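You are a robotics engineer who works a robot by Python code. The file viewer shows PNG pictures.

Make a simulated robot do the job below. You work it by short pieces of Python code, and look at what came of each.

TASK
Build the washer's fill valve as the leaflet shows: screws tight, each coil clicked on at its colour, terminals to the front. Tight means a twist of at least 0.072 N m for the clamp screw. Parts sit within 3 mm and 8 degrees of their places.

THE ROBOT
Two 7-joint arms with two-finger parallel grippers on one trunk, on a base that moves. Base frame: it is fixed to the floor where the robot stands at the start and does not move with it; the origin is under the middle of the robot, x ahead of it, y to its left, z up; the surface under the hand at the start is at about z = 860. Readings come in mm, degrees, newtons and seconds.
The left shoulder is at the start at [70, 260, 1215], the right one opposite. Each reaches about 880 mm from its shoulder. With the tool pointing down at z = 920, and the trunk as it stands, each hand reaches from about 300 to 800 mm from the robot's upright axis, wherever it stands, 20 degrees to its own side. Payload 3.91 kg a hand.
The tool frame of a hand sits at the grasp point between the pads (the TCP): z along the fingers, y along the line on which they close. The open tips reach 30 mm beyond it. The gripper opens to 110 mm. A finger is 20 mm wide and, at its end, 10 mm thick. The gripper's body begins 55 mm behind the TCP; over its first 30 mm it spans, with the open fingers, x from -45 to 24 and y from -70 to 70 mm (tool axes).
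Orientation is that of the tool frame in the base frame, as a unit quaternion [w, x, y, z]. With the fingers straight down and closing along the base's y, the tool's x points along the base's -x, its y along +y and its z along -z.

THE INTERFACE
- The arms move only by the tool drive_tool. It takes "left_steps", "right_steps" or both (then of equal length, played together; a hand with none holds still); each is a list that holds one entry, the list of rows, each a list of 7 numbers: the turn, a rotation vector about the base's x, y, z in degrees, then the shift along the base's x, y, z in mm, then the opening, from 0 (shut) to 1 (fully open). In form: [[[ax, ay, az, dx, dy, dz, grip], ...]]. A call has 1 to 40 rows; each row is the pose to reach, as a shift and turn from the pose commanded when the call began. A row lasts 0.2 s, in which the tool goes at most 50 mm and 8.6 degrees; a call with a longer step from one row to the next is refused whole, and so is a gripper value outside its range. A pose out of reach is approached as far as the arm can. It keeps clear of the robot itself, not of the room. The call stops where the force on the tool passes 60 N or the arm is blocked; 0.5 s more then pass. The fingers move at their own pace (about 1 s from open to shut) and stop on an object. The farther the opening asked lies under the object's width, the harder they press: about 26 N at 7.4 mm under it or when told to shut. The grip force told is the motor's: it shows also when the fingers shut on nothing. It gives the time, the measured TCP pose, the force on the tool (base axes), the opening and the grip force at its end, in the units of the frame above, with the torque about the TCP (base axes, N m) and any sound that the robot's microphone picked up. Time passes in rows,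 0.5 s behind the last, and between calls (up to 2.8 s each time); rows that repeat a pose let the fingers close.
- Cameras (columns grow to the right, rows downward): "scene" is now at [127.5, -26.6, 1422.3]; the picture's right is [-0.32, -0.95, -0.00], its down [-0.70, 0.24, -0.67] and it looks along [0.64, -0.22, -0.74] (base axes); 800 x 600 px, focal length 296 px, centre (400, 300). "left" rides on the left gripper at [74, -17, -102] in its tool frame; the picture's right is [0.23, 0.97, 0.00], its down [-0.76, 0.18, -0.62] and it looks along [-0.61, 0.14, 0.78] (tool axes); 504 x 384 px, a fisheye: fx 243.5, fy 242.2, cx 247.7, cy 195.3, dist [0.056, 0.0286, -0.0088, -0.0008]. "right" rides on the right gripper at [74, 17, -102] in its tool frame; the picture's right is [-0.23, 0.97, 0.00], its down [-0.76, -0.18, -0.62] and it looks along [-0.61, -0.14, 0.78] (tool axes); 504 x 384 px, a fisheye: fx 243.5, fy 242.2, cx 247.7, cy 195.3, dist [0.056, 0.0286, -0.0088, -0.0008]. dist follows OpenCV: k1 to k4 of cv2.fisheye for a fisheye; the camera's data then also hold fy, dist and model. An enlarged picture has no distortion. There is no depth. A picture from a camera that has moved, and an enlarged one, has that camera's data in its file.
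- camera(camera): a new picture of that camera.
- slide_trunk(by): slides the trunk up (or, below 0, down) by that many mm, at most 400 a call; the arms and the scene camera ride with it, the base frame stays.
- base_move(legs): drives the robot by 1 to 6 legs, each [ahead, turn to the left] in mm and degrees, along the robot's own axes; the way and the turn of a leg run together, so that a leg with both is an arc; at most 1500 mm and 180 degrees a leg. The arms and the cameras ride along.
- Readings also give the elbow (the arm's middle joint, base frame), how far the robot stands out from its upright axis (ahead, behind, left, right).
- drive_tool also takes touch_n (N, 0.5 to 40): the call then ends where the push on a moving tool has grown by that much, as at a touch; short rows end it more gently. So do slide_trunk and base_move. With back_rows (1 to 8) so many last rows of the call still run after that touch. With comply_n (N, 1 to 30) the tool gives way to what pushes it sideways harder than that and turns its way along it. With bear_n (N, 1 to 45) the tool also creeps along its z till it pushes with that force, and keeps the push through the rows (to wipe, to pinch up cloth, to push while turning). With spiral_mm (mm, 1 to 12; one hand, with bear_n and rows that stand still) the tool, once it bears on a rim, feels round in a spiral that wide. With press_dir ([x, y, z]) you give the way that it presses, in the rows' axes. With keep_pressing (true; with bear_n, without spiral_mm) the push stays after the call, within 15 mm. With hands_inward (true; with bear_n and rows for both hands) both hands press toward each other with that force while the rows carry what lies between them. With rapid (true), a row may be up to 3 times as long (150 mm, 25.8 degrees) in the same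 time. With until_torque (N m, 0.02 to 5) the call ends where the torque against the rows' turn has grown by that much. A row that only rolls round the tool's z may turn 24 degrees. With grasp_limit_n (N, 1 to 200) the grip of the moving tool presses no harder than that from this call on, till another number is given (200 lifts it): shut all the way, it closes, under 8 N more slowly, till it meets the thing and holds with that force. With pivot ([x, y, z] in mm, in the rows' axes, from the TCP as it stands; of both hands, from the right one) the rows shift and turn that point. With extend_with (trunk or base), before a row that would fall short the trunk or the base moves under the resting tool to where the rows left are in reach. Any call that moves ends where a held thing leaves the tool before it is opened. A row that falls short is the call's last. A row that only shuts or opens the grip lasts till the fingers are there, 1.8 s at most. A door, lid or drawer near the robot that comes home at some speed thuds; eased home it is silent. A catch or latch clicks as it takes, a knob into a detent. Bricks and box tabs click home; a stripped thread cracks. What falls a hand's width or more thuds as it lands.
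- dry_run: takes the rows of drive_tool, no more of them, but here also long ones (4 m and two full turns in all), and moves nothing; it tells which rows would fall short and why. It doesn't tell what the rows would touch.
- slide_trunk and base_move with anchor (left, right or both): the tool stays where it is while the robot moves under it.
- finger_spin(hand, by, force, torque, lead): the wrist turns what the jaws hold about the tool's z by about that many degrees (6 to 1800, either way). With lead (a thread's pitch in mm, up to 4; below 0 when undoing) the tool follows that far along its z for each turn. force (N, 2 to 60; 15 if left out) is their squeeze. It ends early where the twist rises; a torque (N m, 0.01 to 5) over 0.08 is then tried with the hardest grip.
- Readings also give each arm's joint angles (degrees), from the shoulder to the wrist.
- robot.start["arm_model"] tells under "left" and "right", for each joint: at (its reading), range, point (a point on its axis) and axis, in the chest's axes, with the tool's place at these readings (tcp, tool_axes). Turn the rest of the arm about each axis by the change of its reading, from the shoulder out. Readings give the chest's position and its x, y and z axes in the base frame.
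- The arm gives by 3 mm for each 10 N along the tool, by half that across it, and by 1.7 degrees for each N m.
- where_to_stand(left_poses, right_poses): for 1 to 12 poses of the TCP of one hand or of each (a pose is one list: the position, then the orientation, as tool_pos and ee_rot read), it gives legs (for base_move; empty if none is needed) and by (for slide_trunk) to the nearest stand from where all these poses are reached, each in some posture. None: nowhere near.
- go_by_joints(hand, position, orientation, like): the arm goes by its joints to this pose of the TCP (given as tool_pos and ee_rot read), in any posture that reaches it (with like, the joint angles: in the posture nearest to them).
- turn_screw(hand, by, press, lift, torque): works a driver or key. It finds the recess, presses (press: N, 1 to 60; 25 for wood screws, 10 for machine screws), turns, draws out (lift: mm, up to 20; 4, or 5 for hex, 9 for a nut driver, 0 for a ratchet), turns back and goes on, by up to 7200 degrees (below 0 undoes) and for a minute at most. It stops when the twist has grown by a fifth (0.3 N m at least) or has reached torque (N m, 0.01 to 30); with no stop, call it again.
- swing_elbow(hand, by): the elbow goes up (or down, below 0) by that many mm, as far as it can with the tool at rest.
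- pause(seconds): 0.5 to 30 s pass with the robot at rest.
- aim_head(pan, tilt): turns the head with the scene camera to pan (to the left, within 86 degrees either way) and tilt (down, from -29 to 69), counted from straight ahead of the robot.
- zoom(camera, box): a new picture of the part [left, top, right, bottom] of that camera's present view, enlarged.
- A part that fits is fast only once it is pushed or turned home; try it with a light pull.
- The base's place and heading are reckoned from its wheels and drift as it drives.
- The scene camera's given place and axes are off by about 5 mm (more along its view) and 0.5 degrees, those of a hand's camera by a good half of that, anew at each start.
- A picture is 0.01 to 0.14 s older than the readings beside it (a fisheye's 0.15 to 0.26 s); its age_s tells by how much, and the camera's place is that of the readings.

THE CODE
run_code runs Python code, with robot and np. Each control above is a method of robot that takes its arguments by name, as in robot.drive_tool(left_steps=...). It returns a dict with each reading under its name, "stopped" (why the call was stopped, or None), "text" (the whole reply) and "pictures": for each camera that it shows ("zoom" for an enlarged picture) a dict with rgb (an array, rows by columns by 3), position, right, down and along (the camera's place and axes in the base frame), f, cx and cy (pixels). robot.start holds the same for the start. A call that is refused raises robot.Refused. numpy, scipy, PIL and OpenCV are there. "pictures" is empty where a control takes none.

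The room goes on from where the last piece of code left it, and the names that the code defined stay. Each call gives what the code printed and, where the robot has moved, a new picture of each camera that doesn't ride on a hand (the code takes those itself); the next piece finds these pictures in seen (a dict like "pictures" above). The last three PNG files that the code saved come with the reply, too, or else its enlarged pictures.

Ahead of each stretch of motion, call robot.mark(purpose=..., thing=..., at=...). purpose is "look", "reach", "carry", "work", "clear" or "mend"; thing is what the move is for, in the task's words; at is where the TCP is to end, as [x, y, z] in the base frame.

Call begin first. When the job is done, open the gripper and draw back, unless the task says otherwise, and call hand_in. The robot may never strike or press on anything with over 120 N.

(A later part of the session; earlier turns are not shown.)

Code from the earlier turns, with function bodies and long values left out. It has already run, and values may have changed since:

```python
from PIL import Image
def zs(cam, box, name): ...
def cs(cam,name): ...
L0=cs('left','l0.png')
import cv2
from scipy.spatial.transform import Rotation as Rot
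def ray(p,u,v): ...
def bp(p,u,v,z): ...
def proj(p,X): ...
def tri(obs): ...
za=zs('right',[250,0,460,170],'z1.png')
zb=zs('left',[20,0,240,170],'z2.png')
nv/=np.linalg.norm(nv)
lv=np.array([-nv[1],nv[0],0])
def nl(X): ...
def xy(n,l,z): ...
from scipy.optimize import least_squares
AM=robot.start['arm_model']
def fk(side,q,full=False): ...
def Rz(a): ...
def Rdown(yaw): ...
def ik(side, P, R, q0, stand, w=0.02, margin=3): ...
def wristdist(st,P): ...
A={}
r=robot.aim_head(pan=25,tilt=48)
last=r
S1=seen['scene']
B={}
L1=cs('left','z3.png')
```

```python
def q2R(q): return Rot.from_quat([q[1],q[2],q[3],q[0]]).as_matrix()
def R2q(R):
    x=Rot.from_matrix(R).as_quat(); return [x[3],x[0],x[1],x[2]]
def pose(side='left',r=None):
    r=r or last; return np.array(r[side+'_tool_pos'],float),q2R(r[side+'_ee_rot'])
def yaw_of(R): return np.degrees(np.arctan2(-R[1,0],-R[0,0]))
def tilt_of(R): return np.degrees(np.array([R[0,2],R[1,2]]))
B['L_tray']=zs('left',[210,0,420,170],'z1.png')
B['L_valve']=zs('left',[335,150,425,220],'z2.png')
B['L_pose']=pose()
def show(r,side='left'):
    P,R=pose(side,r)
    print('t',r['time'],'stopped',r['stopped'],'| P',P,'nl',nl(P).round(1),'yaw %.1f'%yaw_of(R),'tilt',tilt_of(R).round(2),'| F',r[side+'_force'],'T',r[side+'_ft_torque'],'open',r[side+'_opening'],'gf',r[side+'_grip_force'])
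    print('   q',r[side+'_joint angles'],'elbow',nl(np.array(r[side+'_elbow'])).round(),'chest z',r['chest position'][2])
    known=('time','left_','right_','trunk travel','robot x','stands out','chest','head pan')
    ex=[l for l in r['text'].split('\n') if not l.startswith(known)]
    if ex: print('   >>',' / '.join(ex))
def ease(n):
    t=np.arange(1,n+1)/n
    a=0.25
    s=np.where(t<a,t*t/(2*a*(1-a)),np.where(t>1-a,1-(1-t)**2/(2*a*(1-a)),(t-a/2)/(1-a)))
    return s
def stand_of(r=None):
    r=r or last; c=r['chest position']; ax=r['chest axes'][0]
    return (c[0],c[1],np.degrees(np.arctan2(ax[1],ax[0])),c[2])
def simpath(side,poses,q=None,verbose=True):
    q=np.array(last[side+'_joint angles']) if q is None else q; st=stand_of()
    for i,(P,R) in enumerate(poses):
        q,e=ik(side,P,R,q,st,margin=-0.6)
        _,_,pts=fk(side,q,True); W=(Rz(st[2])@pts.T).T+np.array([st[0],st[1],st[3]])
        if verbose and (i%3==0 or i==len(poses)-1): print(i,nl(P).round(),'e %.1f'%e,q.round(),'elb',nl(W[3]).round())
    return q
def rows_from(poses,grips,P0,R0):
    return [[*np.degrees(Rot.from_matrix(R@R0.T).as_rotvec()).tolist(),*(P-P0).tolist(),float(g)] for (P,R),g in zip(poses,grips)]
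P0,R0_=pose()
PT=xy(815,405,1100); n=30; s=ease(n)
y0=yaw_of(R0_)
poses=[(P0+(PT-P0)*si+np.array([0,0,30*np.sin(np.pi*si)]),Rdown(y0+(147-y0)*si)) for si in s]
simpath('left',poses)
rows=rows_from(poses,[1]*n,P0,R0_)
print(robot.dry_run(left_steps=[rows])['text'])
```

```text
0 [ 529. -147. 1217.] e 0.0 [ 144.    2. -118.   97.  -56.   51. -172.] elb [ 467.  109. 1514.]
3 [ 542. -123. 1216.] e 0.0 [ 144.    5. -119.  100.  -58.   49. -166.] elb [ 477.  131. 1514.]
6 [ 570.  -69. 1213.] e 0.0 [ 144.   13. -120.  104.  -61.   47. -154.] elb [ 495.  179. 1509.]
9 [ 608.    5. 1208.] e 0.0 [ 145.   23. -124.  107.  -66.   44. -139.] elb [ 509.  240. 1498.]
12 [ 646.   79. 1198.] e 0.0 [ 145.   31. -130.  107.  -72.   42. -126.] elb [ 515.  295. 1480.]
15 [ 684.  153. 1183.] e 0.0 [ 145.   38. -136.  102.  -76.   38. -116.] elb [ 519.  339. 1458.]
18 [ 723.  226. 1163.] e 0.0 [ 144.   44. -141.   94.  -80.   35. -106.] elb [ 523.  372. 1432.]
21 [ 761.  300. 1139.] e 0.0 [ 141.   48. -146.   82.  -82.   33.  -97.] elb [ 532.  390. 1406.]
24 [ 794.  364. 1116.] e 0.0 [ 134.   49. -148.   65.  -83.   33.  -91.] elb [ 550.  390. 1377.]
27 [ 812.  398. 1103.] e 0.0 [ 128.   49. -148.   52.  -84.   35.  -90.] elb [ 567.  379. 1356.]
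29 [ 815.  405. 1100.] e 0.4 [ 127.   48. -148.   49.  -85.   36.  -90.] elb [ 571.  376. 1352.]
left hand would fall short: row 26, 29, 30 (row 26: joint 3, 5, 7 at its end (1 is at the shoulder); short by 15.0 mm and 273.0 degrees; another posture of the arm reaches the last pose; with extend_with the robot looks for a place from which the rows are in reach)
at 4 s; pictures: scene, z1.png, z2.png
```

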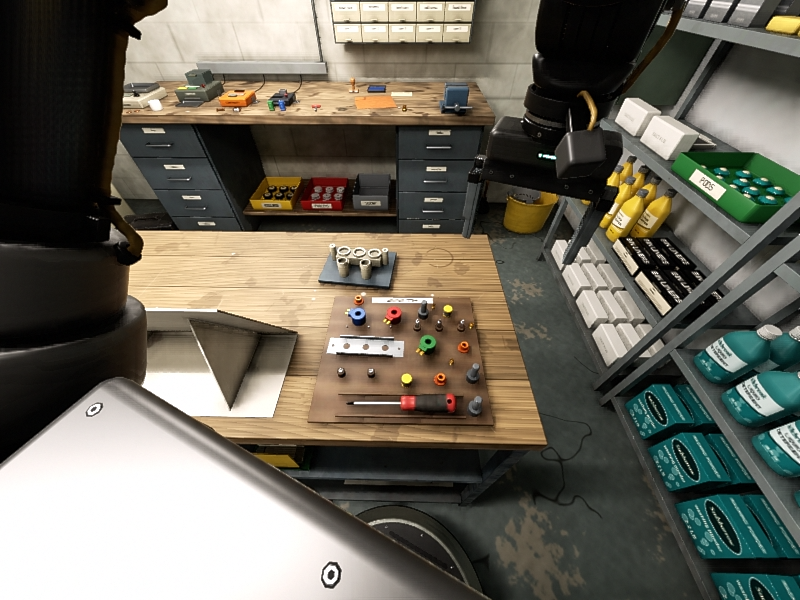

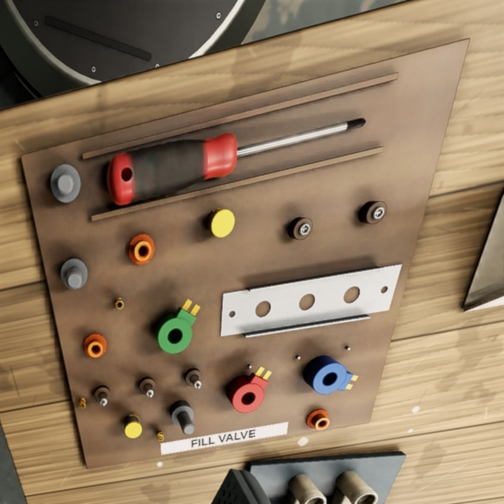

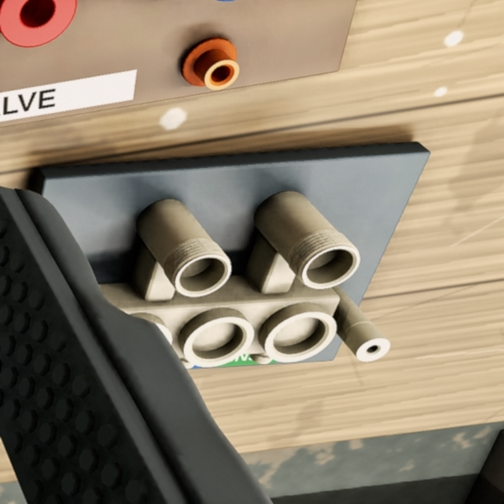

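```python
PT=xy(790,290,1090); n=28; s=ease(n); yT=124
poses=[(P0+(PT-P0)*si+np.array([0,0,30*np.sin(np.pi*si)]),Rdown(y0+(yT-y0)*si)) for si in s]
q=simpath('left',poses)
rows=rows_from(poses,[1]*n,P0,R0_)
print(robot.dry_run(left_steps=[rows])['text'])
more=[(xy(865,170,1080),Rdown(124)),(xy(865,170,920),Rdown(124)),(xy(865,20,920),Rdown(124)),(xy(865,20,1090),Rdown(124)),(xy(720,80,900),Rdown(124)),(xy(514,99,910),Rdown(124)),(xy(514,99,960),Rdown(124)),(xy(444,-160,910),Rdown(124)),(xy(865,100,920),Rdown(124))]
print(robot.dry_run(left_steps=[rows+rows_from(more,[1]*len(more),P0,R0_)])['text'])
def campose(P,R,side='left'):
    if side=='left': c=np.array([74,-17,-102.]); ax=np.array([[0.23,0.97,0],[-0.76,0.18,-0.62],[-0.61,0.14,0.78]])
    else: c=np.array([74,17,-102.]); ax=np.array([[-0.23,0.97,0],[-0.76,-0.18,-0.62],[-0.61,-0.14,0.78]])
    d=dict(L0); d.pop('rgb'); d.update(position=P+R@c,right=R@ax[0],down=R@ax[1],along=R@ax[2]); return d
print(proj(campose(PT,Rdown(yT)),[xy(619,217,862),xy(619,640,862),xy(468,217,1127),xy(468,640,1127)]))
```

```text
0 [ 529. -148. 1217.] e 0.0 [ 144.    2. -118.   97.  -56.   51. -172.] elb [ 467.  108. 1514.]
3 [ 542. -125. 1215.] e 0.0 [ 144.    5. -119.   99.  -58.   49. -166.] elb [ 477.  128. 1513.]
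6 [ 572.  -76. 1211.] e 0.0 [ 143.   12. -120.  103.  -61.   47. -154.] elb [ 496.  171. 1507.]
9 [ 609.  -13. 1203.] e 0.0 [ 143.   20. -124.  105.  -66.   44. -139.] elb [ 513.  223. 1495.]
12 [ 647.   50. 1189.] e 0.0 [ 143.   28. -128.  105.  -70.   41. -126.] elb [ 524.  270. 1478.]
15 [ 684.  112. 1170.] e 0.0 [ 142.   35. -133.  102.  -73.   38. -114.] elb [ 533.  311. 1455.]
18 [ 721.  175. 1145.] e 0.0 [ 139.   41. -137.   96.  -76.   34. -103.] elb [ 541.  343. 1429.]
21 [ 758.  236. 1117.] e 0.0 [ 136.   45. -141.   87.  -77.   31.  -92.] elb [ 550.  365. 1401.]
24 [ 782.  277. 1097.] e 0.0 [ 133.   47. -143.   80.  -77.   31.  -86.] elb [ 557.  372. 1382.]
27 [ 790.  290. 1090.] e 0.0 [ 132.   47. -143.   76.  -77.   31.  -84.] elb [ 560.  373. 1376.]
every row is in reach
left hand would fall short: row 32 (row 32: joint 3 at its end (1 is at the shoulder); short by 53.0 mm and 0.0 degrees; another posture of the arm reaches the last pose; with extend_with the robot looks for a place from which the rows are in reach)
[[328.76 168.34]
 [129.54 233.87]
 [386.15 359.96]
 [144.5  380.9 ]]
at 4 s; pictures: scene
```

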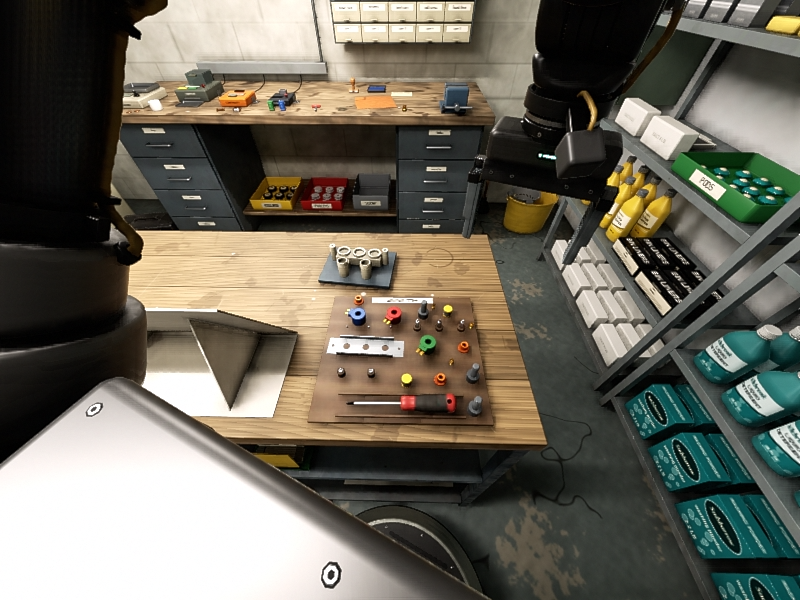

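```python
corn=np.array([xy(619,217,862),xy(619,640,862),xy(468,217,1127),xy(468,640,1127)])
st=stand_of(); Rc=Rz(st[2]); oc=np.array([st[0],st[1],st[3]])
def fkw(side,q):
    P,R=fk(side,q); s_=stand_of(); Rc=Rz(s_[2]); return Rc@P+np.array([s_[0],s_[1],s_[3]]),Rc@R
def cost(q):
    P,R=fkw('left',q); c=campose(P,R); uv=proj(c,corn)
    tgt=np.array([[340,15],[150,15],[340,150],[150,135]])
    view=c['position']-corn.mean(0); view/=np.linalg.norm(view); nrm=0.868*nv+np.array([0,0,.495])
    return np.r_[(uv-tgt).ravel(),60*(view-nrm),0.1*(q-np.array(last['left_joint angles']))]
rg=np.array(AM['left']['range']); lo=rg[:,0]+8; hi=rg[:,1]-8; lo[3]=38
sol=least_squares(cost,np.clip([132,47,-130,70,-60,70,-84.],lo+1,hi-1),bounds=(lo,hi))
PT,RT=fkw('left',sol.x); print(sol.x.round(),nl(PT),RT,tilt_of(RT),yaw_of(RT)); c=campose(PT,RT); print(proj(c,corn),nl(c['position']))
def split(R):
    # R = tilt * Rdown(yaw)
    z=R[:,2]; ax=np.cross([0,0,-1.],z); sn=np.linalg.norm(ax); tv=ax/sn*np.arctan2(sn,-z[2]) if sn>1e-9 else np.zeros(3)
    return tv,yaw_of(Rot.from_rotvec(-tv).as_matrix()@R)
tv,yT=split(RT); print(np.degrees(tv),yT)
n=30; s=ease(n)
poses=[(P0+(PT-P0)*si,Rot.from_rotvec(tv*si).as_matrix()@Rdown(y0+(yT-y0)*si)) for si in s]
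q=simpath('left',poses)
rows=rows_from(poses,[1]*n,P0,R0_)
print(robot.dry_run(left_steps=[rows])['text'])
```

```text
[ 162.   14. -139.  136.  -76.   52.  -22.] [ 510.14  186.5  1219.68] [[ 0.68 -0.7   0.23]
 [-0.68 -0.47  0.56]
 [-0.28 -0.54 -0.79]] [13.12 32.26] 135.09172910571363
[[352.97 -14.45]
 [182.65  40.6 ]
 [294.3  158.07]
 [120.42 142.88]] [ 580.31  106.08 1288.79]
[ 34.67 -14.1    0.  ] 130.0015429734312
0 [ 528. -148. 1217.] e 0.0 [ 144.    2. -118.   97.  -56.   51. -172.] elb [ 466.  108. 1514.]
3 [ 527. -133. 1217.] e 0.0 [ 145.    3. -118.   99.  -58.   51. -166.] elb [ 467.  114. 1516.]
6 [ 525. -100. 1218.] e 0.0 [ 145.    5. -117.  102.  -63.   52. -151.] elb [ 469.  129. 1519.]
9 [ 523.  -56. 1218.] e 0.0 [ 146.    8. -117.  108.  -69.   53. -132.] elb [ 471.  149. 1522.]
12 [ 521.  -11. 1218.] e 0.0 [ 147.   11. -117.  113.  -74.   53. -112.] elb [ 471.  169. 1525.]
15 [ 518.   34. 1219.] e 0.0 [ 149.   13. -118.  118.  -79.   54.  -91.] elb [ 470.  188. 1528.]
18 [ 516.   78. 1219.] e 0.0 [ 150.   16. -119.  123.  -83.   54.  -71.] elb [ 468.  206. 1531.]
21 [ 514.  123. 1219.] e 0.0 [ 153.   17. -123.  129.  -85.   54.  -51.] elb [ 460.  223. 1535.]
24 [ 511.  162. 1219.] e 0.0 [ 156.   18. -128.  133.  -85.   53.  -33.] elb [ 448.  236. 1542.]
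27 [ 510.  183. 1220.] e 0.0 [ 157.   19. -131.  136.  -85.   52.  -23.] elb [ 442.  241. 1545.]
29 [ 510.  187. 1220.] e 0.0 [ 158.   19. -131.  136.  -85.   52.  -22.] elb [ 441.  243. 1546.]
every row is in reach
at 4 s; pictures: scene
```

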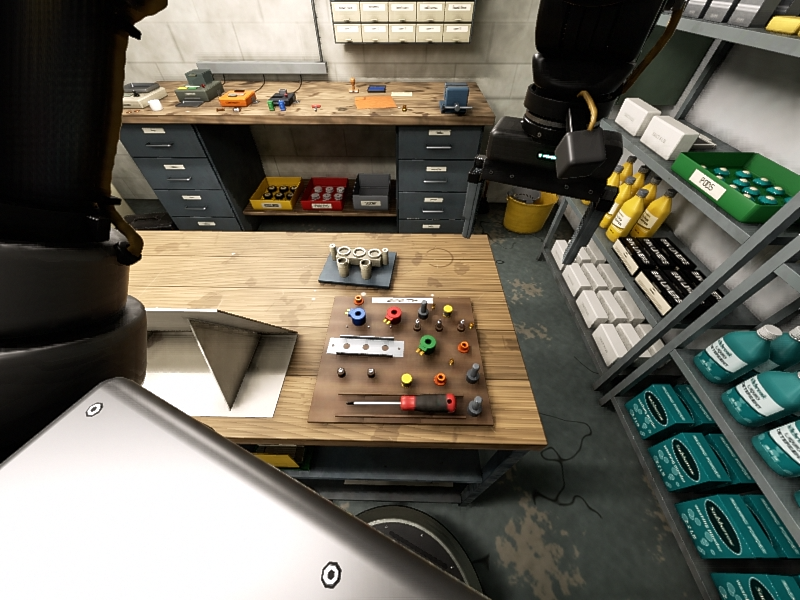

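```python
def cost(q):
    P,R=fkw('left',q); c=campose(P,R); uv=proj(c,corn)
    h=lambda x: np.maximum(x,0)
    pen=np.r_[h(8-uv[:,1]),h(uv[2,1]-170),h(uv[3,1]-140),h(100-uv[:,0]),h(uv[:,0]-420)]
    view=c['position']-corn.mean(0); view/=np.linalg.norm(view); nrm=0.868*nv+np.array([0,0,.495])
    return np.r_[pen,120*(view-nrm),0.05*(q-np.array(last['left_joint angles']))]
best=None
for q0 in ([132,47,-130,70,-60,70,-84.],[140,30,-110,50,-50,80,-60.],[150,40,-130,50,-70,90,-100.]):
    sol=least_squares(cost,np.clip(q0,lo+1,hi-1),bounds=(lo,hi))
    PT,RT=fkw('left',sol.x); c=campose(PT,RT); v=c['position']-corn.mean(0)
    print(sol.cost,sol.x.round(),nl(PT),nl(c['position']),proj(c,corn).round().tolist(),np.linalg.norm(v),np.degrees(np.arccos(v@(0.868*nv+np.array([0,0,.495]))/np.linalg.norm(v))))
    if best is None or sol.cost<best.cost: best=sol
PT,RT=fkw('left',best.x)
tv,yT=split(RT); print(np.degrees(tv),yT)
n=30; s=ease(n)
poses=[(P0+(PT-P0)*si,Rot.from_rotvec(tv*si).as_matrix()@Rdown(y0+(yT-y0)*si)) for si in s]
q=simpath('left',poses)
rows=rows_from(poses,[1]*n,P0,R0_)
print(robot.dry_run(left_steps=[rows])['text'])
```

```text
7905.316650974879 [ 162.   15. -139.  126.  -76.   52.  -17.] [ 540.83  148.71 1236.85] [ 611.74   90.82 1325.12] [[313.0, 32.0], [152.0, 53.0], [248.0, 177.0], [82.0, 145.0]] 477.4877482594183 62.173812321701526
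7905.316467294428 [ 162.   15. -139.  126.  -76.   52.  -17.] [ 540.84  148.68 1236.87] [ 611.75   90.79 1325.14] [[313.0, 32.0], [152.0, 53.0], [248.0, 177.0], [82.0, 145.0]] 477.5202269155382 62.17358586048528
7905.316469447239 [ 162.   15. -139.  126.  -76.   52.  -17.] [ 540.83  148.7  1236.86] [ 611.74   90.82 1325.12] [[313.0, 32.0], [152.0, 53.0], [248.0, 177.0], [82.0, 145.0]] 477.49247047262423 62.1739072011581
[ 26.22 -12.26   0.  ] 140.45888501175938
0 [ 528. -148. 1217.] e 0.0 [ 144.    2. -118.   97.  -56.   51. -172.] elb [ 466.  108. 1514.]
3 [ 529. -135. 1218.] e 0.0 [ 145.    3. -118.   98.  -58.   51. -165.] elb [ 468.  114. 1515.]
6 [ 530. -106. 1220.] e 0.0 [ 145.    5. -117.  101.  -63.   51. -150.] elb [ 471.  129. 1517.]
9 [ 532.  -66. 1223.] e 0.0 [ 146.    8. -116.  105.  -69.   52. -130.] elb [ 475.  149. 1520.]
12 [ 533.  -27. 1225.] e 0.0 [ 147.   11. -116.  109.  -75.   52. -109.] elb [ 476.  169. 1522.]
15 [ 535.   13. 1228.] e 0.0 [ 148.   14. -117.  113.  -80.   52.  -88.] elb [ 476.  189. 1524.]
18 [ 537.   53. 1231.] e 0.0 [ 149.   16. -118.  117.  -84.   52.  -68.] elb [ 475.  208. 1526.]
21 [ 538.   92. 1233.] e 0.0 [ 153.   18. -123.  121.  -85.   52.  -47.] elb [ 462.  225. 1534.]
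24 [ 540.  127. 1235.] e 0.0 [ 156.   19. -128.  124.  -85.   52.  -29.] elb [ 449.  238. 1542.]
27 [ 541.  145. 1237.] e 0.0 [ 158.   19. -131.  125.  -85.   51.  -19.] elb [ 441.  244. 1545.]
29 [ 541.  149. 1237.] e 0.0 [ 158.   19. -132.  126.  -85.   51.  -18.] elb [ 440.  245. 1546.]
left hand would fall short: row 28 (row 28: joint 7 at its end (1 is at the shoulder); short by 3.0 mm and 198.0 degrees; another posture of the arm reaches the last pose; with extend_with the robot looks for a place from which the rows are in reach)
at 4 s; pictures: scene
```

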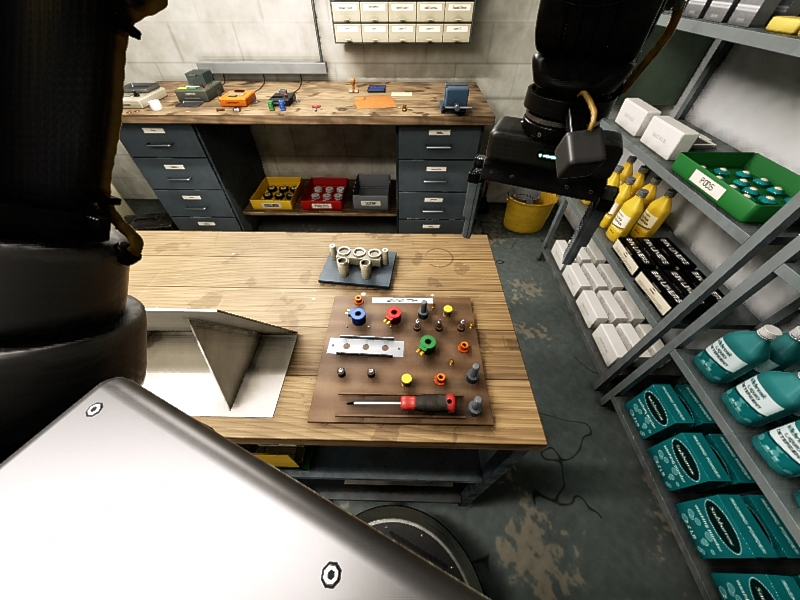

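```python
from scipy.ndimage import distance_transform_edt, map_coordinates
mask=np.ones((384,504),np.uint8)
cv2.fillPoly(mask,[np.array([[0,384],[20,340],[45,240],[75,200],[145,130],[166,130],[163,165],[135,218],[355,248],[322,190],[333,166],[350,175],[402,255],[425,300],[450,360],[504,384]])],0)
for c_ in ([[0,0],[45,0],[0,55]],[[504,0],[455,0],[504,60]]): cv2.fillPoly(mask,[np.array(c_)],0)
big=np.zeros((1184,1304),np.uint8); big[400:784,400:904]=mask
dout=distance_transform_edt(big==0)-distance_transform_edt(big==1)
gp=np.array([corn[0]+(corn[1]-corn[0])*a+(corn[2]-corn[0])*b for a in np.linspace(.02,.98,6) for b in np.linspace(.02,.98,5)])
nrm=0.868*nv+np.array([0,0,.495])
qcur=np.array(last['left_joint angles'])
def cost(q):
    P,R=fkw('left',q); c=campose(P,R); uv=proj(c,gp)
    d=map_coordinates(dout,[uv[:,1]+400,uv[:,0]+400],order=1,mode='nearest')
    view=c['position']-corn.mean(0); dist=np.linalg.norm(view); view/=dist
    return np.r_[np.maximum(d+3,0),80*(view-nrm),0.05*(q-qcur),max(0,1060-P[2])]
rng=np.random.default_rng(0); out=[]
lo=rg[:,0]+5; hi=rg[:,1]-5; lo[3]=25
for k in range(60):
    q0=np.clip(np.array([130,35,-120,60,-50,50,0])+rng.normal(size=7)*np.array([20,20,30,20,30,40,110]),lo+1,hi-1)
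    sol=least_squares(cost,q0,bounds=(lo,hi),max_nfev=60); out.append(sol)
out.sort(key=lambda s:s.cost); lastc=-1
for sol in out[:30]:
    if abs(sol.cost-lastc)<3: continue
    lastc=sol.cost
    PT,RT=fkw('left',sol.x); c=campose(PT,RT); v=c['position']-corn.mean(0); tv,yT=split(RT)
    print(round(sol.cost),sol.x.round(),nl(PT).round(),'yaw',round(yT),'tilt',np.degrees(tv).round(),proj(c,corn).round().tolist(),round(np.linalg.norm(v)),round(np.degrees(np.arccos(v@nrm/np.linalg.norm(v)))),'hid',round(sol.fun[:30].max()))
```

```text
418 [-44. 142. -39.  51.  40. 110.  -6.] [ 710.  462. 1192.] yaw 144 tilt [12. 35.  0.] [[393.0, 4.0], [130.0, 13.0], [396.0, 185.0], [145.0, 197.0]] 373 11 hid 16
2124 [ 136.   37. -142.   25.   49.  110.  -63.] [ 803.  184. 1455.] yaw 32 tilt [-40.   9.   0.] [[383.0, 178.0], [415.0, 313.0], [484.0, 148.0], [512.0, 348.0]] 661 44 hid 16
2222 [ 154.   32. -142.  112.  -79.   46.  -17.] [ 621.  176. 1205.] yaw 157 tilt [11.  1.  0.] [[262.0, 60.0], [72.0, 39.0], [205.0, 233.0], [-9.0, 161.0]] 432 48 hid 10
2241 [ 156.   40. -142.   76.  -79.   49. -167.] [ 750.  209. 1320.] yaw 34 tilt [-20.  -4.  -0.] [[362.0, 96.0], [388.0, 252.0], [507.0, 82.0], [482.0, 318.0]] 531 48 hid 12
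2245 [ 155.   39. -142.   74.  -79.   50. -167.] [ 755.  203. 1323.] yaw 35 tilt [-20.  -4.  -0.] [[364.0, 98.0], [388.0, 252.0], [509.0, 88.0], [480.0, 318.0]] 538 48 hid 12
2250 [ 156.   39. -142.   75.  -78.   50. -167.] [ 752.  203. 1323.] yaw 34 tilt [-20.  -4.  -0.] [[363.0, 100.0], [389.0, 254.0], [507.0, 87.0], [483.0, 320.0]] 536 48 hid 12
2363 [-29. 139. -54.  25.  47.  93. 114.] [ 756.  576. 1365.] yaw -92 tilt [ 10. -11.   0.] [[103.0, 191.0], [160.0, 40.0], [-2.0, 231.0], [38.0, -18.0]] 539 46 hid 15
2383 [ 152.   32. -142.  104.  -79.   58.  -33.] [ 617.  152. 1218.] yaw 147 tilt [ 8. 13.  0.] [[218.0, 19.0], [27.0, 54.0], [201.0, 204.0], [-9.0, 194.0]] 448 48 hid 13
2401 [ 147.   20. -142.  107.  -79.   45.    4.] [ 637.  134. 1186.] yaw 174 tilt [20. -5.  0.] [[266.0, 85.0], [106.0, 3.0], [143.0, 224.0], [-14.0, 83.0]] 452 50 hid 13
2404 [ 146.   20. -142.  107.  -79.   45.    3.] [ 639.  132. 1186.] yaw 173 tilt [20. -5.  0.] [[264.0, 84.0], [104.0, 5.0], [143.0, 225.0], [-14.0, 87.0]] 454 50 hid 13
2576 [ 157.   40. -142.  112.  -79.   50.  -33.] [ 610.  192. 1209.] yaw 143 tilt [4. 7. 0.] [[236.0, 38.0], [40.0, 78.0], [235.0, 223.0], [3.0, 220.0]] 420 47 hid 29
2604 [ 154.   32. -142.   69.   30.  110.   40.] [ 613.   72. 1453.] yaw 120 tilt [-9. 29.  0.] [[83.0, 52.0], [-11.0, 161.0], [135.0, 148.0], [24.0, 255.0]] 665 52 hid 12
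2608 [ 155.   32. -142.   69.   28.  110.   37.] [ 613.   73. 1457.] yaw 120 tilt [-10.  29.   0.] [[82.0, 54.0], [-11.0, 164.0], [135.0, 149.0], [25.0, 257.0]] 668 51 hid 12
2710 [-28. 139. -43.  25.  13. 102.  73.] [ 756.  552. 1380.] yaw -106 tilt [-2. -7. -0.] [[150.0, 159.0], [173.0, 3.0], [61.0, 214.0], [36.0, -16.0]] 552 44 hid 20
3327 [ 160.    8. -116.   42.  -64.  -59.   35.] [ 680.  129. 1841.] yaw -62 tilt [  39. -116.    0.] [[-6.0, 194.0], [-4.0, 50.0], [522.0, 203.0], [186.0, 133.0]] 821 60 hid 7
3525 [162.  18. -71.  25. -22. -67. -24.] [ 616.  315. 1928.] yaw -45 tilt [  30. -107.    0.] [[-11.0, 125.0], [43.0, -6.0], [317.0, 208.0], [212.0, 143.0]] 857 62 hid 9
3807 [ 163.   15. -142.  113.  -79.   42. -100.] [ 616.  134. 1284.] yaw 67 tilt [ 17. -23.   0.] [[315.0, 33.0], [274.0, 160.0], [397.0, 160.0], [298.0, 252.0]] 540 65 hid 13
at 4 s; pictures: none, as the robot has not moved
```

```python
ct=campose(np.zeros(3),np.eye(3))
def fingerpoly(w):
    out=[]
    for sg in (-1,1):
        pts=[[x,sg*(w/2+t),z] for x in(-10,10) for (t,z) in ((0,30),(10,30),(0,-55),(22,-55))]
        out.append(cv2.convexHull(proj(ct,pts).astype(np.int32)))
    return out
im=L1['rgb'].copy()
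for h in fingerpoly(110): cv2.polylines(im,[h],True,(255,0,0),1)
for h in fingerpoly(24): cv2.polylines(im,[h],True,(0,255,0),1)
Image.fromarray(cv2.resize(im,None,fx=2,fy=2)).save('z1.png')
mask=np.ones((384,504),np.uint8)
cv2.fillPoly(mask,[np.array([[0,384],[20,340],[65,270],[88,212],[250,240],[402,255],[425,300],[450,360],[504,384]])],0)
for h in fingerpoly(24): cv2.fillPoly(mask,[h],0)
for c_ in ([[0,0],[45,0],[0,55]],[[504,0],[455,0],[504,60]]): cv2.fillPoly(mask,[np.array(c_)],0)
big=np.zeros((1184,1304),np.uint8); big[400:784,400:904]=mask
dout=distance_transform_edt(big==0)-distance_transform_edt(big==1)
out=[]
lo=rg[:,0]+3; hi=rg[:,1]-3; lo[3]=25; lo[0]=60
for k in range(60):
    q0=np.clip(np.array([130,35,-120,60,-50,50,0])+rng.normal(size=7)*np.array([20,20,30,20,30,40,110]),lo+1,hi-1)
    sol=least_squares(cost,q0,bounds=(lo,hi),max_nfev=60); out.append(sol)
out.sort(key=lambda s:s.cost); lastc=-1
for sol in out[:30]:
    if abs(sol.cost-lastc)<10: continue
    lastc=sol.cost
    PT,RT=fkw('left',sol.x); c=campose(PT,RT); v=c['position']-corn.mean(0); tv,yT=split(RT)
    print(round(sol.cost),sol.x.round(),nl(PT).round(),'yaw',round(yT),'tilt',np.degrees(tv).round(),proj(c,corn).round().tolist(),round(np.linalg.norm(v)),round(np.degrees(np.arccos(v@nrm/np.linalg.norm(v)))),'hid',round(sol.fun[:30].max()))
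```

```text
1076 [ 116.   33.  -51.   25.    1. -112.  118.] [ 882.  394. 1424.] yaw 119 tilt [ 34. -26.   0.] [[511.0, 157.0], [353.0, 157.0], [501.0, 294.0], [324.0, 253.0]] 641 25 hid 16
1903 [ 157.   41. -144.  102.  -81.   58.  -46.] [ 624.  193. 1232.] yaw 141 tilt [-2. 15.  0.] [[202.0, 30.0], [9.0, 93.0], [227.0, 206.0], [-2.0, 243.0]] 433 44 hid 9
1914 [ 142.   33. -144.   50.   43.  112.   48.] [ 719.  100. 1420.] yaw 131 tilt [-18.  24.   0.] [[106.0, 94.0], [-12.0, 182.0], [156.0, 198.0], [20.0, 287.0]] 651 42 hid 15
1931 [ 151.   25. -144.   85.  -81.   61.  -43.] [ 680.  120. 1273.] yaw 148 tilt [-1.  8.  0.] [[188.0, 72.0], [24.0, 95.0], [178.0, 222.0], [-9.0, 220.0]] 527 44 hid 9
1951 [ 146.   39. -144.   62.   42.  112.   44.] [ 683.  128. 1407.] yaw 124 tilt [-16.  30.   0.] [[99.0, 74.0], [-11.0, 185.0], [165.0, 176.0], [36.0, 287.0]] 616 43 hid 14
1961 [ 150.   43. -144.   78.  -81.   48. -169.] [ 749.  232. 1247.] yaw 36 tilt [-13.   2.   0.] [[331.0, 80.0], [364.0, 247.0], [508.0, 58.0], [472.0, 313.0]] 472 45 hid 8
1972 [ 151.   44. -144.   80.  -81.   47. -168.] [ 746.  237. 1247.] yaw 36 tilt [-14.   2.   0.] [[332.0, 78.0], [365.0, 247.0], [509.0, 54.0], [473.0, 314.0]] 468 45 hid 8
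at 4 s; pictures: z1.png
```

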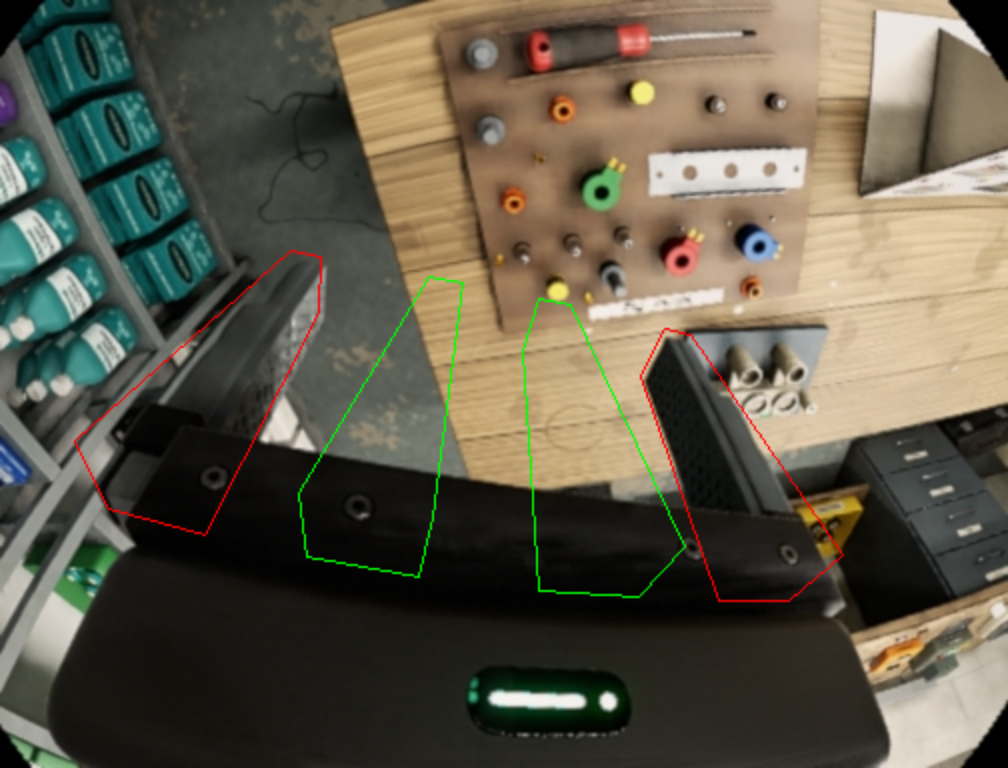

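```python
def rows_from(poses,grips,P0,R0):
    rows=[]; prev=np.zeros(3)
    for (P,R),g in zip(poses,grips):
        v=Rot.from_matrix(R@R0.T).as_rotvec(); a=np.linalg.norm(v)
        if a>1e-6:
            alt=v*(a-2*np.pi)/a
            if np.linalg.norm(alt-prev)<np.linalg.norm(v-prev): v=alt
        prev=v
        rows.append([*np.round(np.degrees(v),3).tolist(),*np.round(P-P0,3).tolist(),float(np.clip(g,0,1))])
    return rows
def cost2(q): return np.r_[cost(q),0.1*(nl(fkw('left',q)[0])[0]-660)]
lo=rg[:,0]+4; hi=rg[:,1]-4
sol=least_squares(cost2,[155,35,-140,95,-78,58,-46],bounds=(lo,hi))
PT,RT=fkw('left',sol.x); c=campose(PT,RT); tv,yT=split(RT)
print(sol.x.round(),nl(PT),yT,np.degrees(tv),proj(c,corn).round().tolist())
n=27; s=ease(n)
poses=[(P0+(PT-P0)*si,Rot.from_rotvec(tv*si).as_matrix()@Rdown(y0+(yT-y0)*si)) for si in s]
n=30; s=ease(n)
poses=[(P0+(PT-P0)*si,Rot.from_rotvec(tv*si).as_matrix()@Rdown(y0+(yT-y0)*si)) for si in s]
grips=[1+(22/110-1)*min(1,si*1.5) for si in s]
rows=rows_from(poses,grips,P0,R0_)
print(rows[-1]); print(robot.dry_run(left_steps=[rows])['text'])
```

```text
[ 156.   41. -143.  103.  -80.   57.  -43.] [ 624.89  187.38 1229.35] 141.22041939717695 [-1.73 14.15  0.  ] [[202.0, 34.0], [11.0, 95.0], [224.0, 211.0], [-2.0, 243.0]]
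[22.646, 2.103, 181.87, 205.107, 283.794, 12.151, 0.19999999999999996]
every row is in reach
at 4 s; pictures: scene
```

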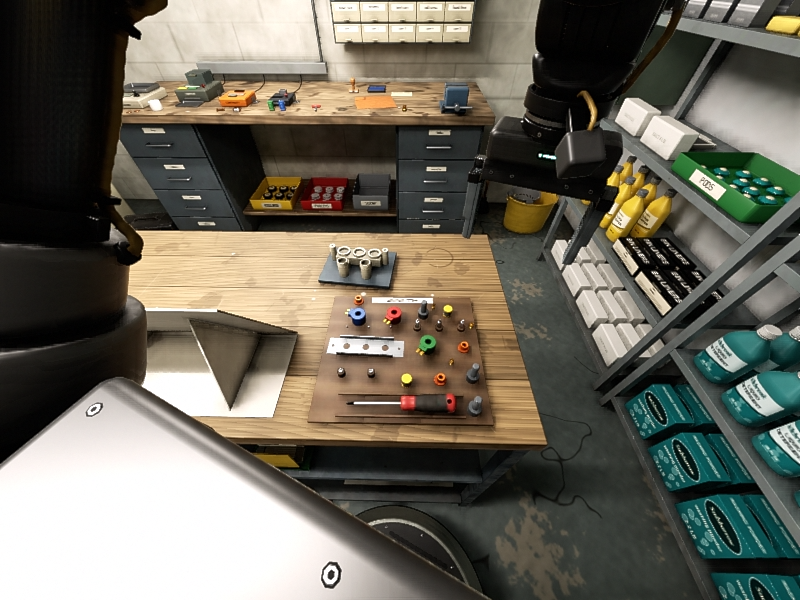

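```python
robot.mark(purpose="look", thing="leaflet", at=PT.round().tolist())
last=robot.drive_tool(left_steps=[rows]); show(last)
L2=cs('left','z1.png')
print(nl(L2['position']))
```

```text
t 10.5 stopped None | P [ 650.3  -34.6 1230.3] nl [ 623.5  187.9 1230.3] yaw 140.3 tilt [-13.88  -1.74] | F [-0.4, -0.4, -0.3] T [-0.01, 0.0, 0.02] open 22.1 gf 0.1
   q [156.1, 41.5, -142.2, 103.6, -80.4, 56.6, -43.0] elbow [ 478.  376. 1477.] chest z 1215.0
   >> left joints allow a turn about the tool's z of: [130.0, -210.0]
[ 719.37  189.75 1314.3 ]
at 11 s; pictures: scene, z1.png
```

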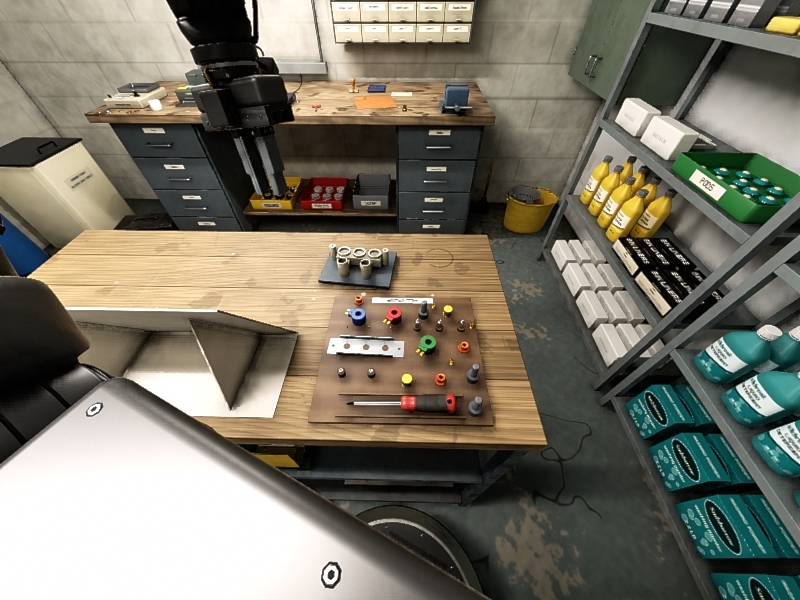

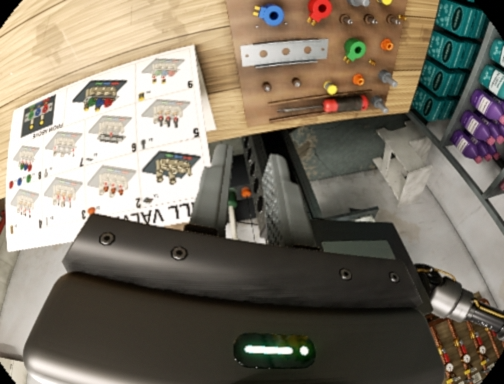

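```python
def zoomp(cam,box): return robot.zoom(camera=cam,box=[int(round(b)) for b in box])['pictures']['zoom']
tiles=[]
for x in (0,55,110,160):
    for y in (35,90,145,190):
        tiles.append(zoomp('left',[x,y,x+70,y+70]))
C=[bp(L2,194,45,862)]
def rectify(tiles,O,ex,ey,W,H,s):
    gx,gy=np.meshgrid(np.arange(int(W*s))/s,np.arange(int(H*s))/s)
    X=O+gx[...,None]*ex+gy[...,None]*ey; X=X.reshape(-1,3)
    acc=np.zeros(gx.shape+(3,)); wt=np.zeros(gx.shape)
    for p in tiles:
        uv=proj(p,X).reshape(gx.shape+(2,)).astype(np.float32); h,w=p['rgb'].shape[:2]
        wgt=np.clip(np.minimum(np.minimum(uv[...,0],w-1-uv[...,0]),np.minimum(uv[...,1],h-1-uv[...,1])),0,60)**2
        im=cv2.remap(p['rgb'],uv[...,0]-.5,uv[...,1]-.5,cv2.INTER_CUBIC)
        acc+=im*wgt[...,None]; wt+=wgt
    return (acc/np.maximum(wt,1e-6)[...,None]).clip(0,255).astype(np.uint8)
ey=corn[0]-corn[2]; ey/=np.linalg.norm(ey)
leaf=rectify(tiles,corn[2]-lv*20-ey*20,lv,ey,470,345,4)
Image.fromarray(leaf).save('z1.png'); print(leaf.shape)
```

```text
(1380, 1880, 3)
at 11 s; pictures: z1.png
```

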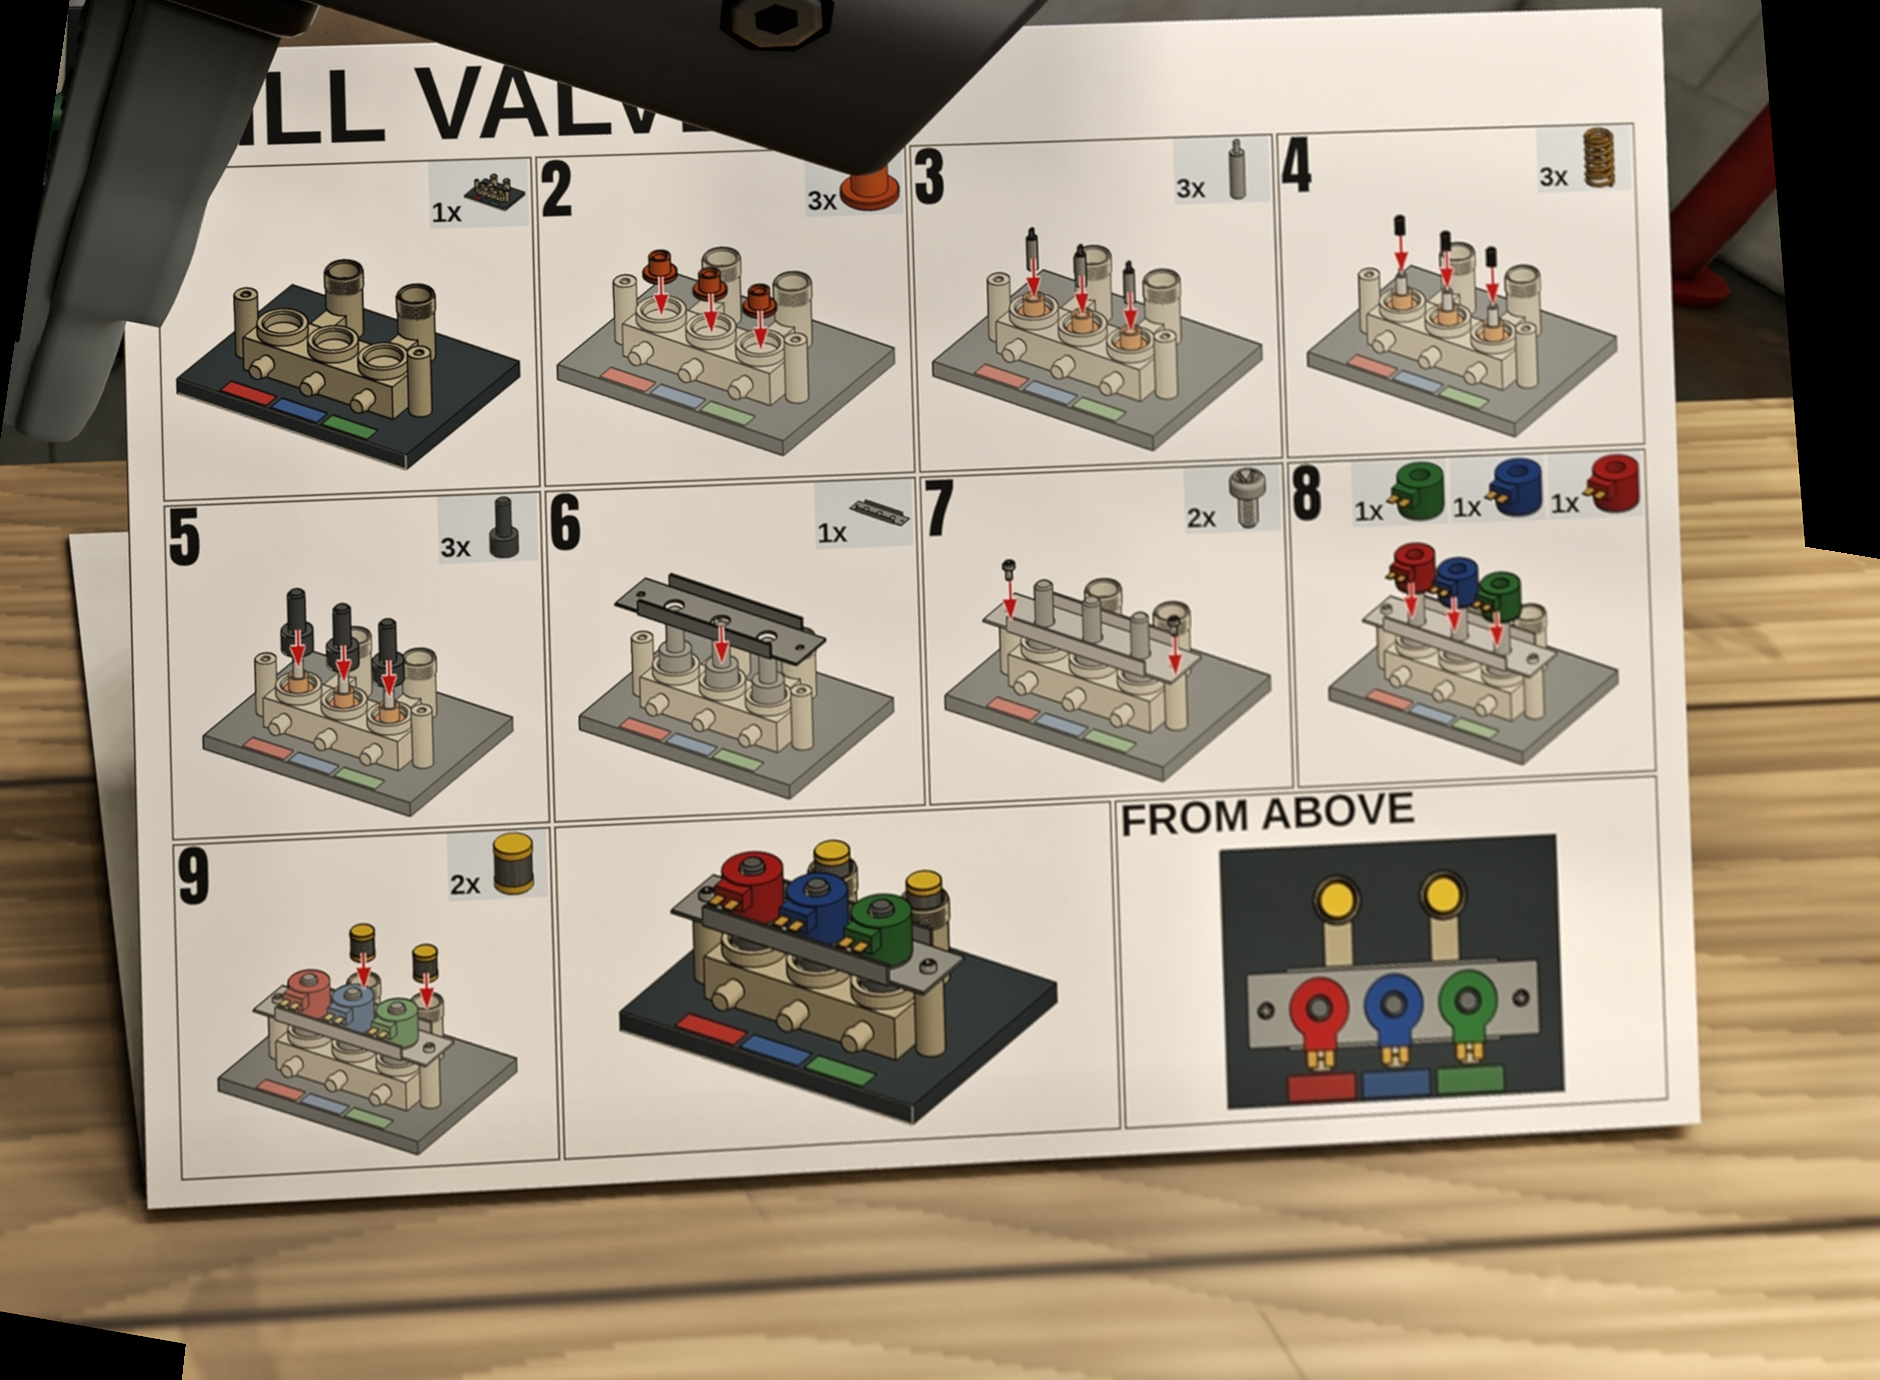

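```python
O=corn[2]-lv*20-ey*20
Image.fromarray(rectify(tiles,O+lv*150+ey*190,lv,ey,280,100,6)).save('z1.png')
Image.fromarray(rectify(tiles,O+lv*220+ey*28,lv,ey,200,175,7)).save('z2.png')
VIEWS=[]
def toolpic(p,side='left',r=None):
    P,R=pose(side,r); p['tool']=(P,R); p['side']=side; return p
C={}
C['t1']=toolpic(zoomp('left',[225,0,325,100])); C['t2']=toolpic(zoomp('left',[310,0,410,100])); C['t3']=toolpic(zoomp('left',[260,50,400,135]))
C['all']=toolpic(zoomp('left',[220,0,420,140]))
C['fing']=toolpic(zoomp('left',[190,120,320,250]))
C['fing2']=toolpic(zoomp('left',[205,130,295,190]))
C['S']=S2=seen['scene']
Image.fromarray(np.hstack([C['all']['rgb'],C['fing']['rgb']])).save('z3.png')
for k in ('t1','all','fing'): print({a:b for a,b in C[k].items() if a not in('rgb','tool')})
print(S1['position'],S2['position'],S1['along']-S2['along'])
```

```text
{'position': array([ 741.1,  -65.3, 1314.3]), 'right': array([-0.42, -0.9 ,  0.13]), 'down': array([-0.53,  0.36,  0.76]), 'along': array([-0.73,  0.25, -0.63]), 'f': 842.4, 'cx': 131.9, 'cy': 850.8, 'age_s': 0.213, 'side': 'left'}
{'position': array([ 741.1,  -65.3, 1314.3]), 'right': array([-0.42, -0.9 ,  0.13]), 'down': array([-0.53,  0.36,  0.76]), 'along': array([-0.73,  0.25, -0.63]), 'f': 433.9, 'cx': 59.8, 'cy': 555.2, 'age_s': 0.213, 'side': 'left'}
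{'position': array([ 741.1,  -65.3, 1314.3]), 'right': array([-0.42, -0.9 ,  0.13]), 'down': array([-0.53,  0.36,  0.76]), 'along': array([-0.73,  0.25, -0.63]), 'f': 895.7, 'cx': 222.6, 'cy': 293.3, 'age_s': 0.213, 'side': 'left'}
[ 202.3  -92.5 1421.6] [ 202.8  -92.1 1422.2] [0. 0. 0.]
at 11 s; pictures: z1.png, z2.png, z3.png
```

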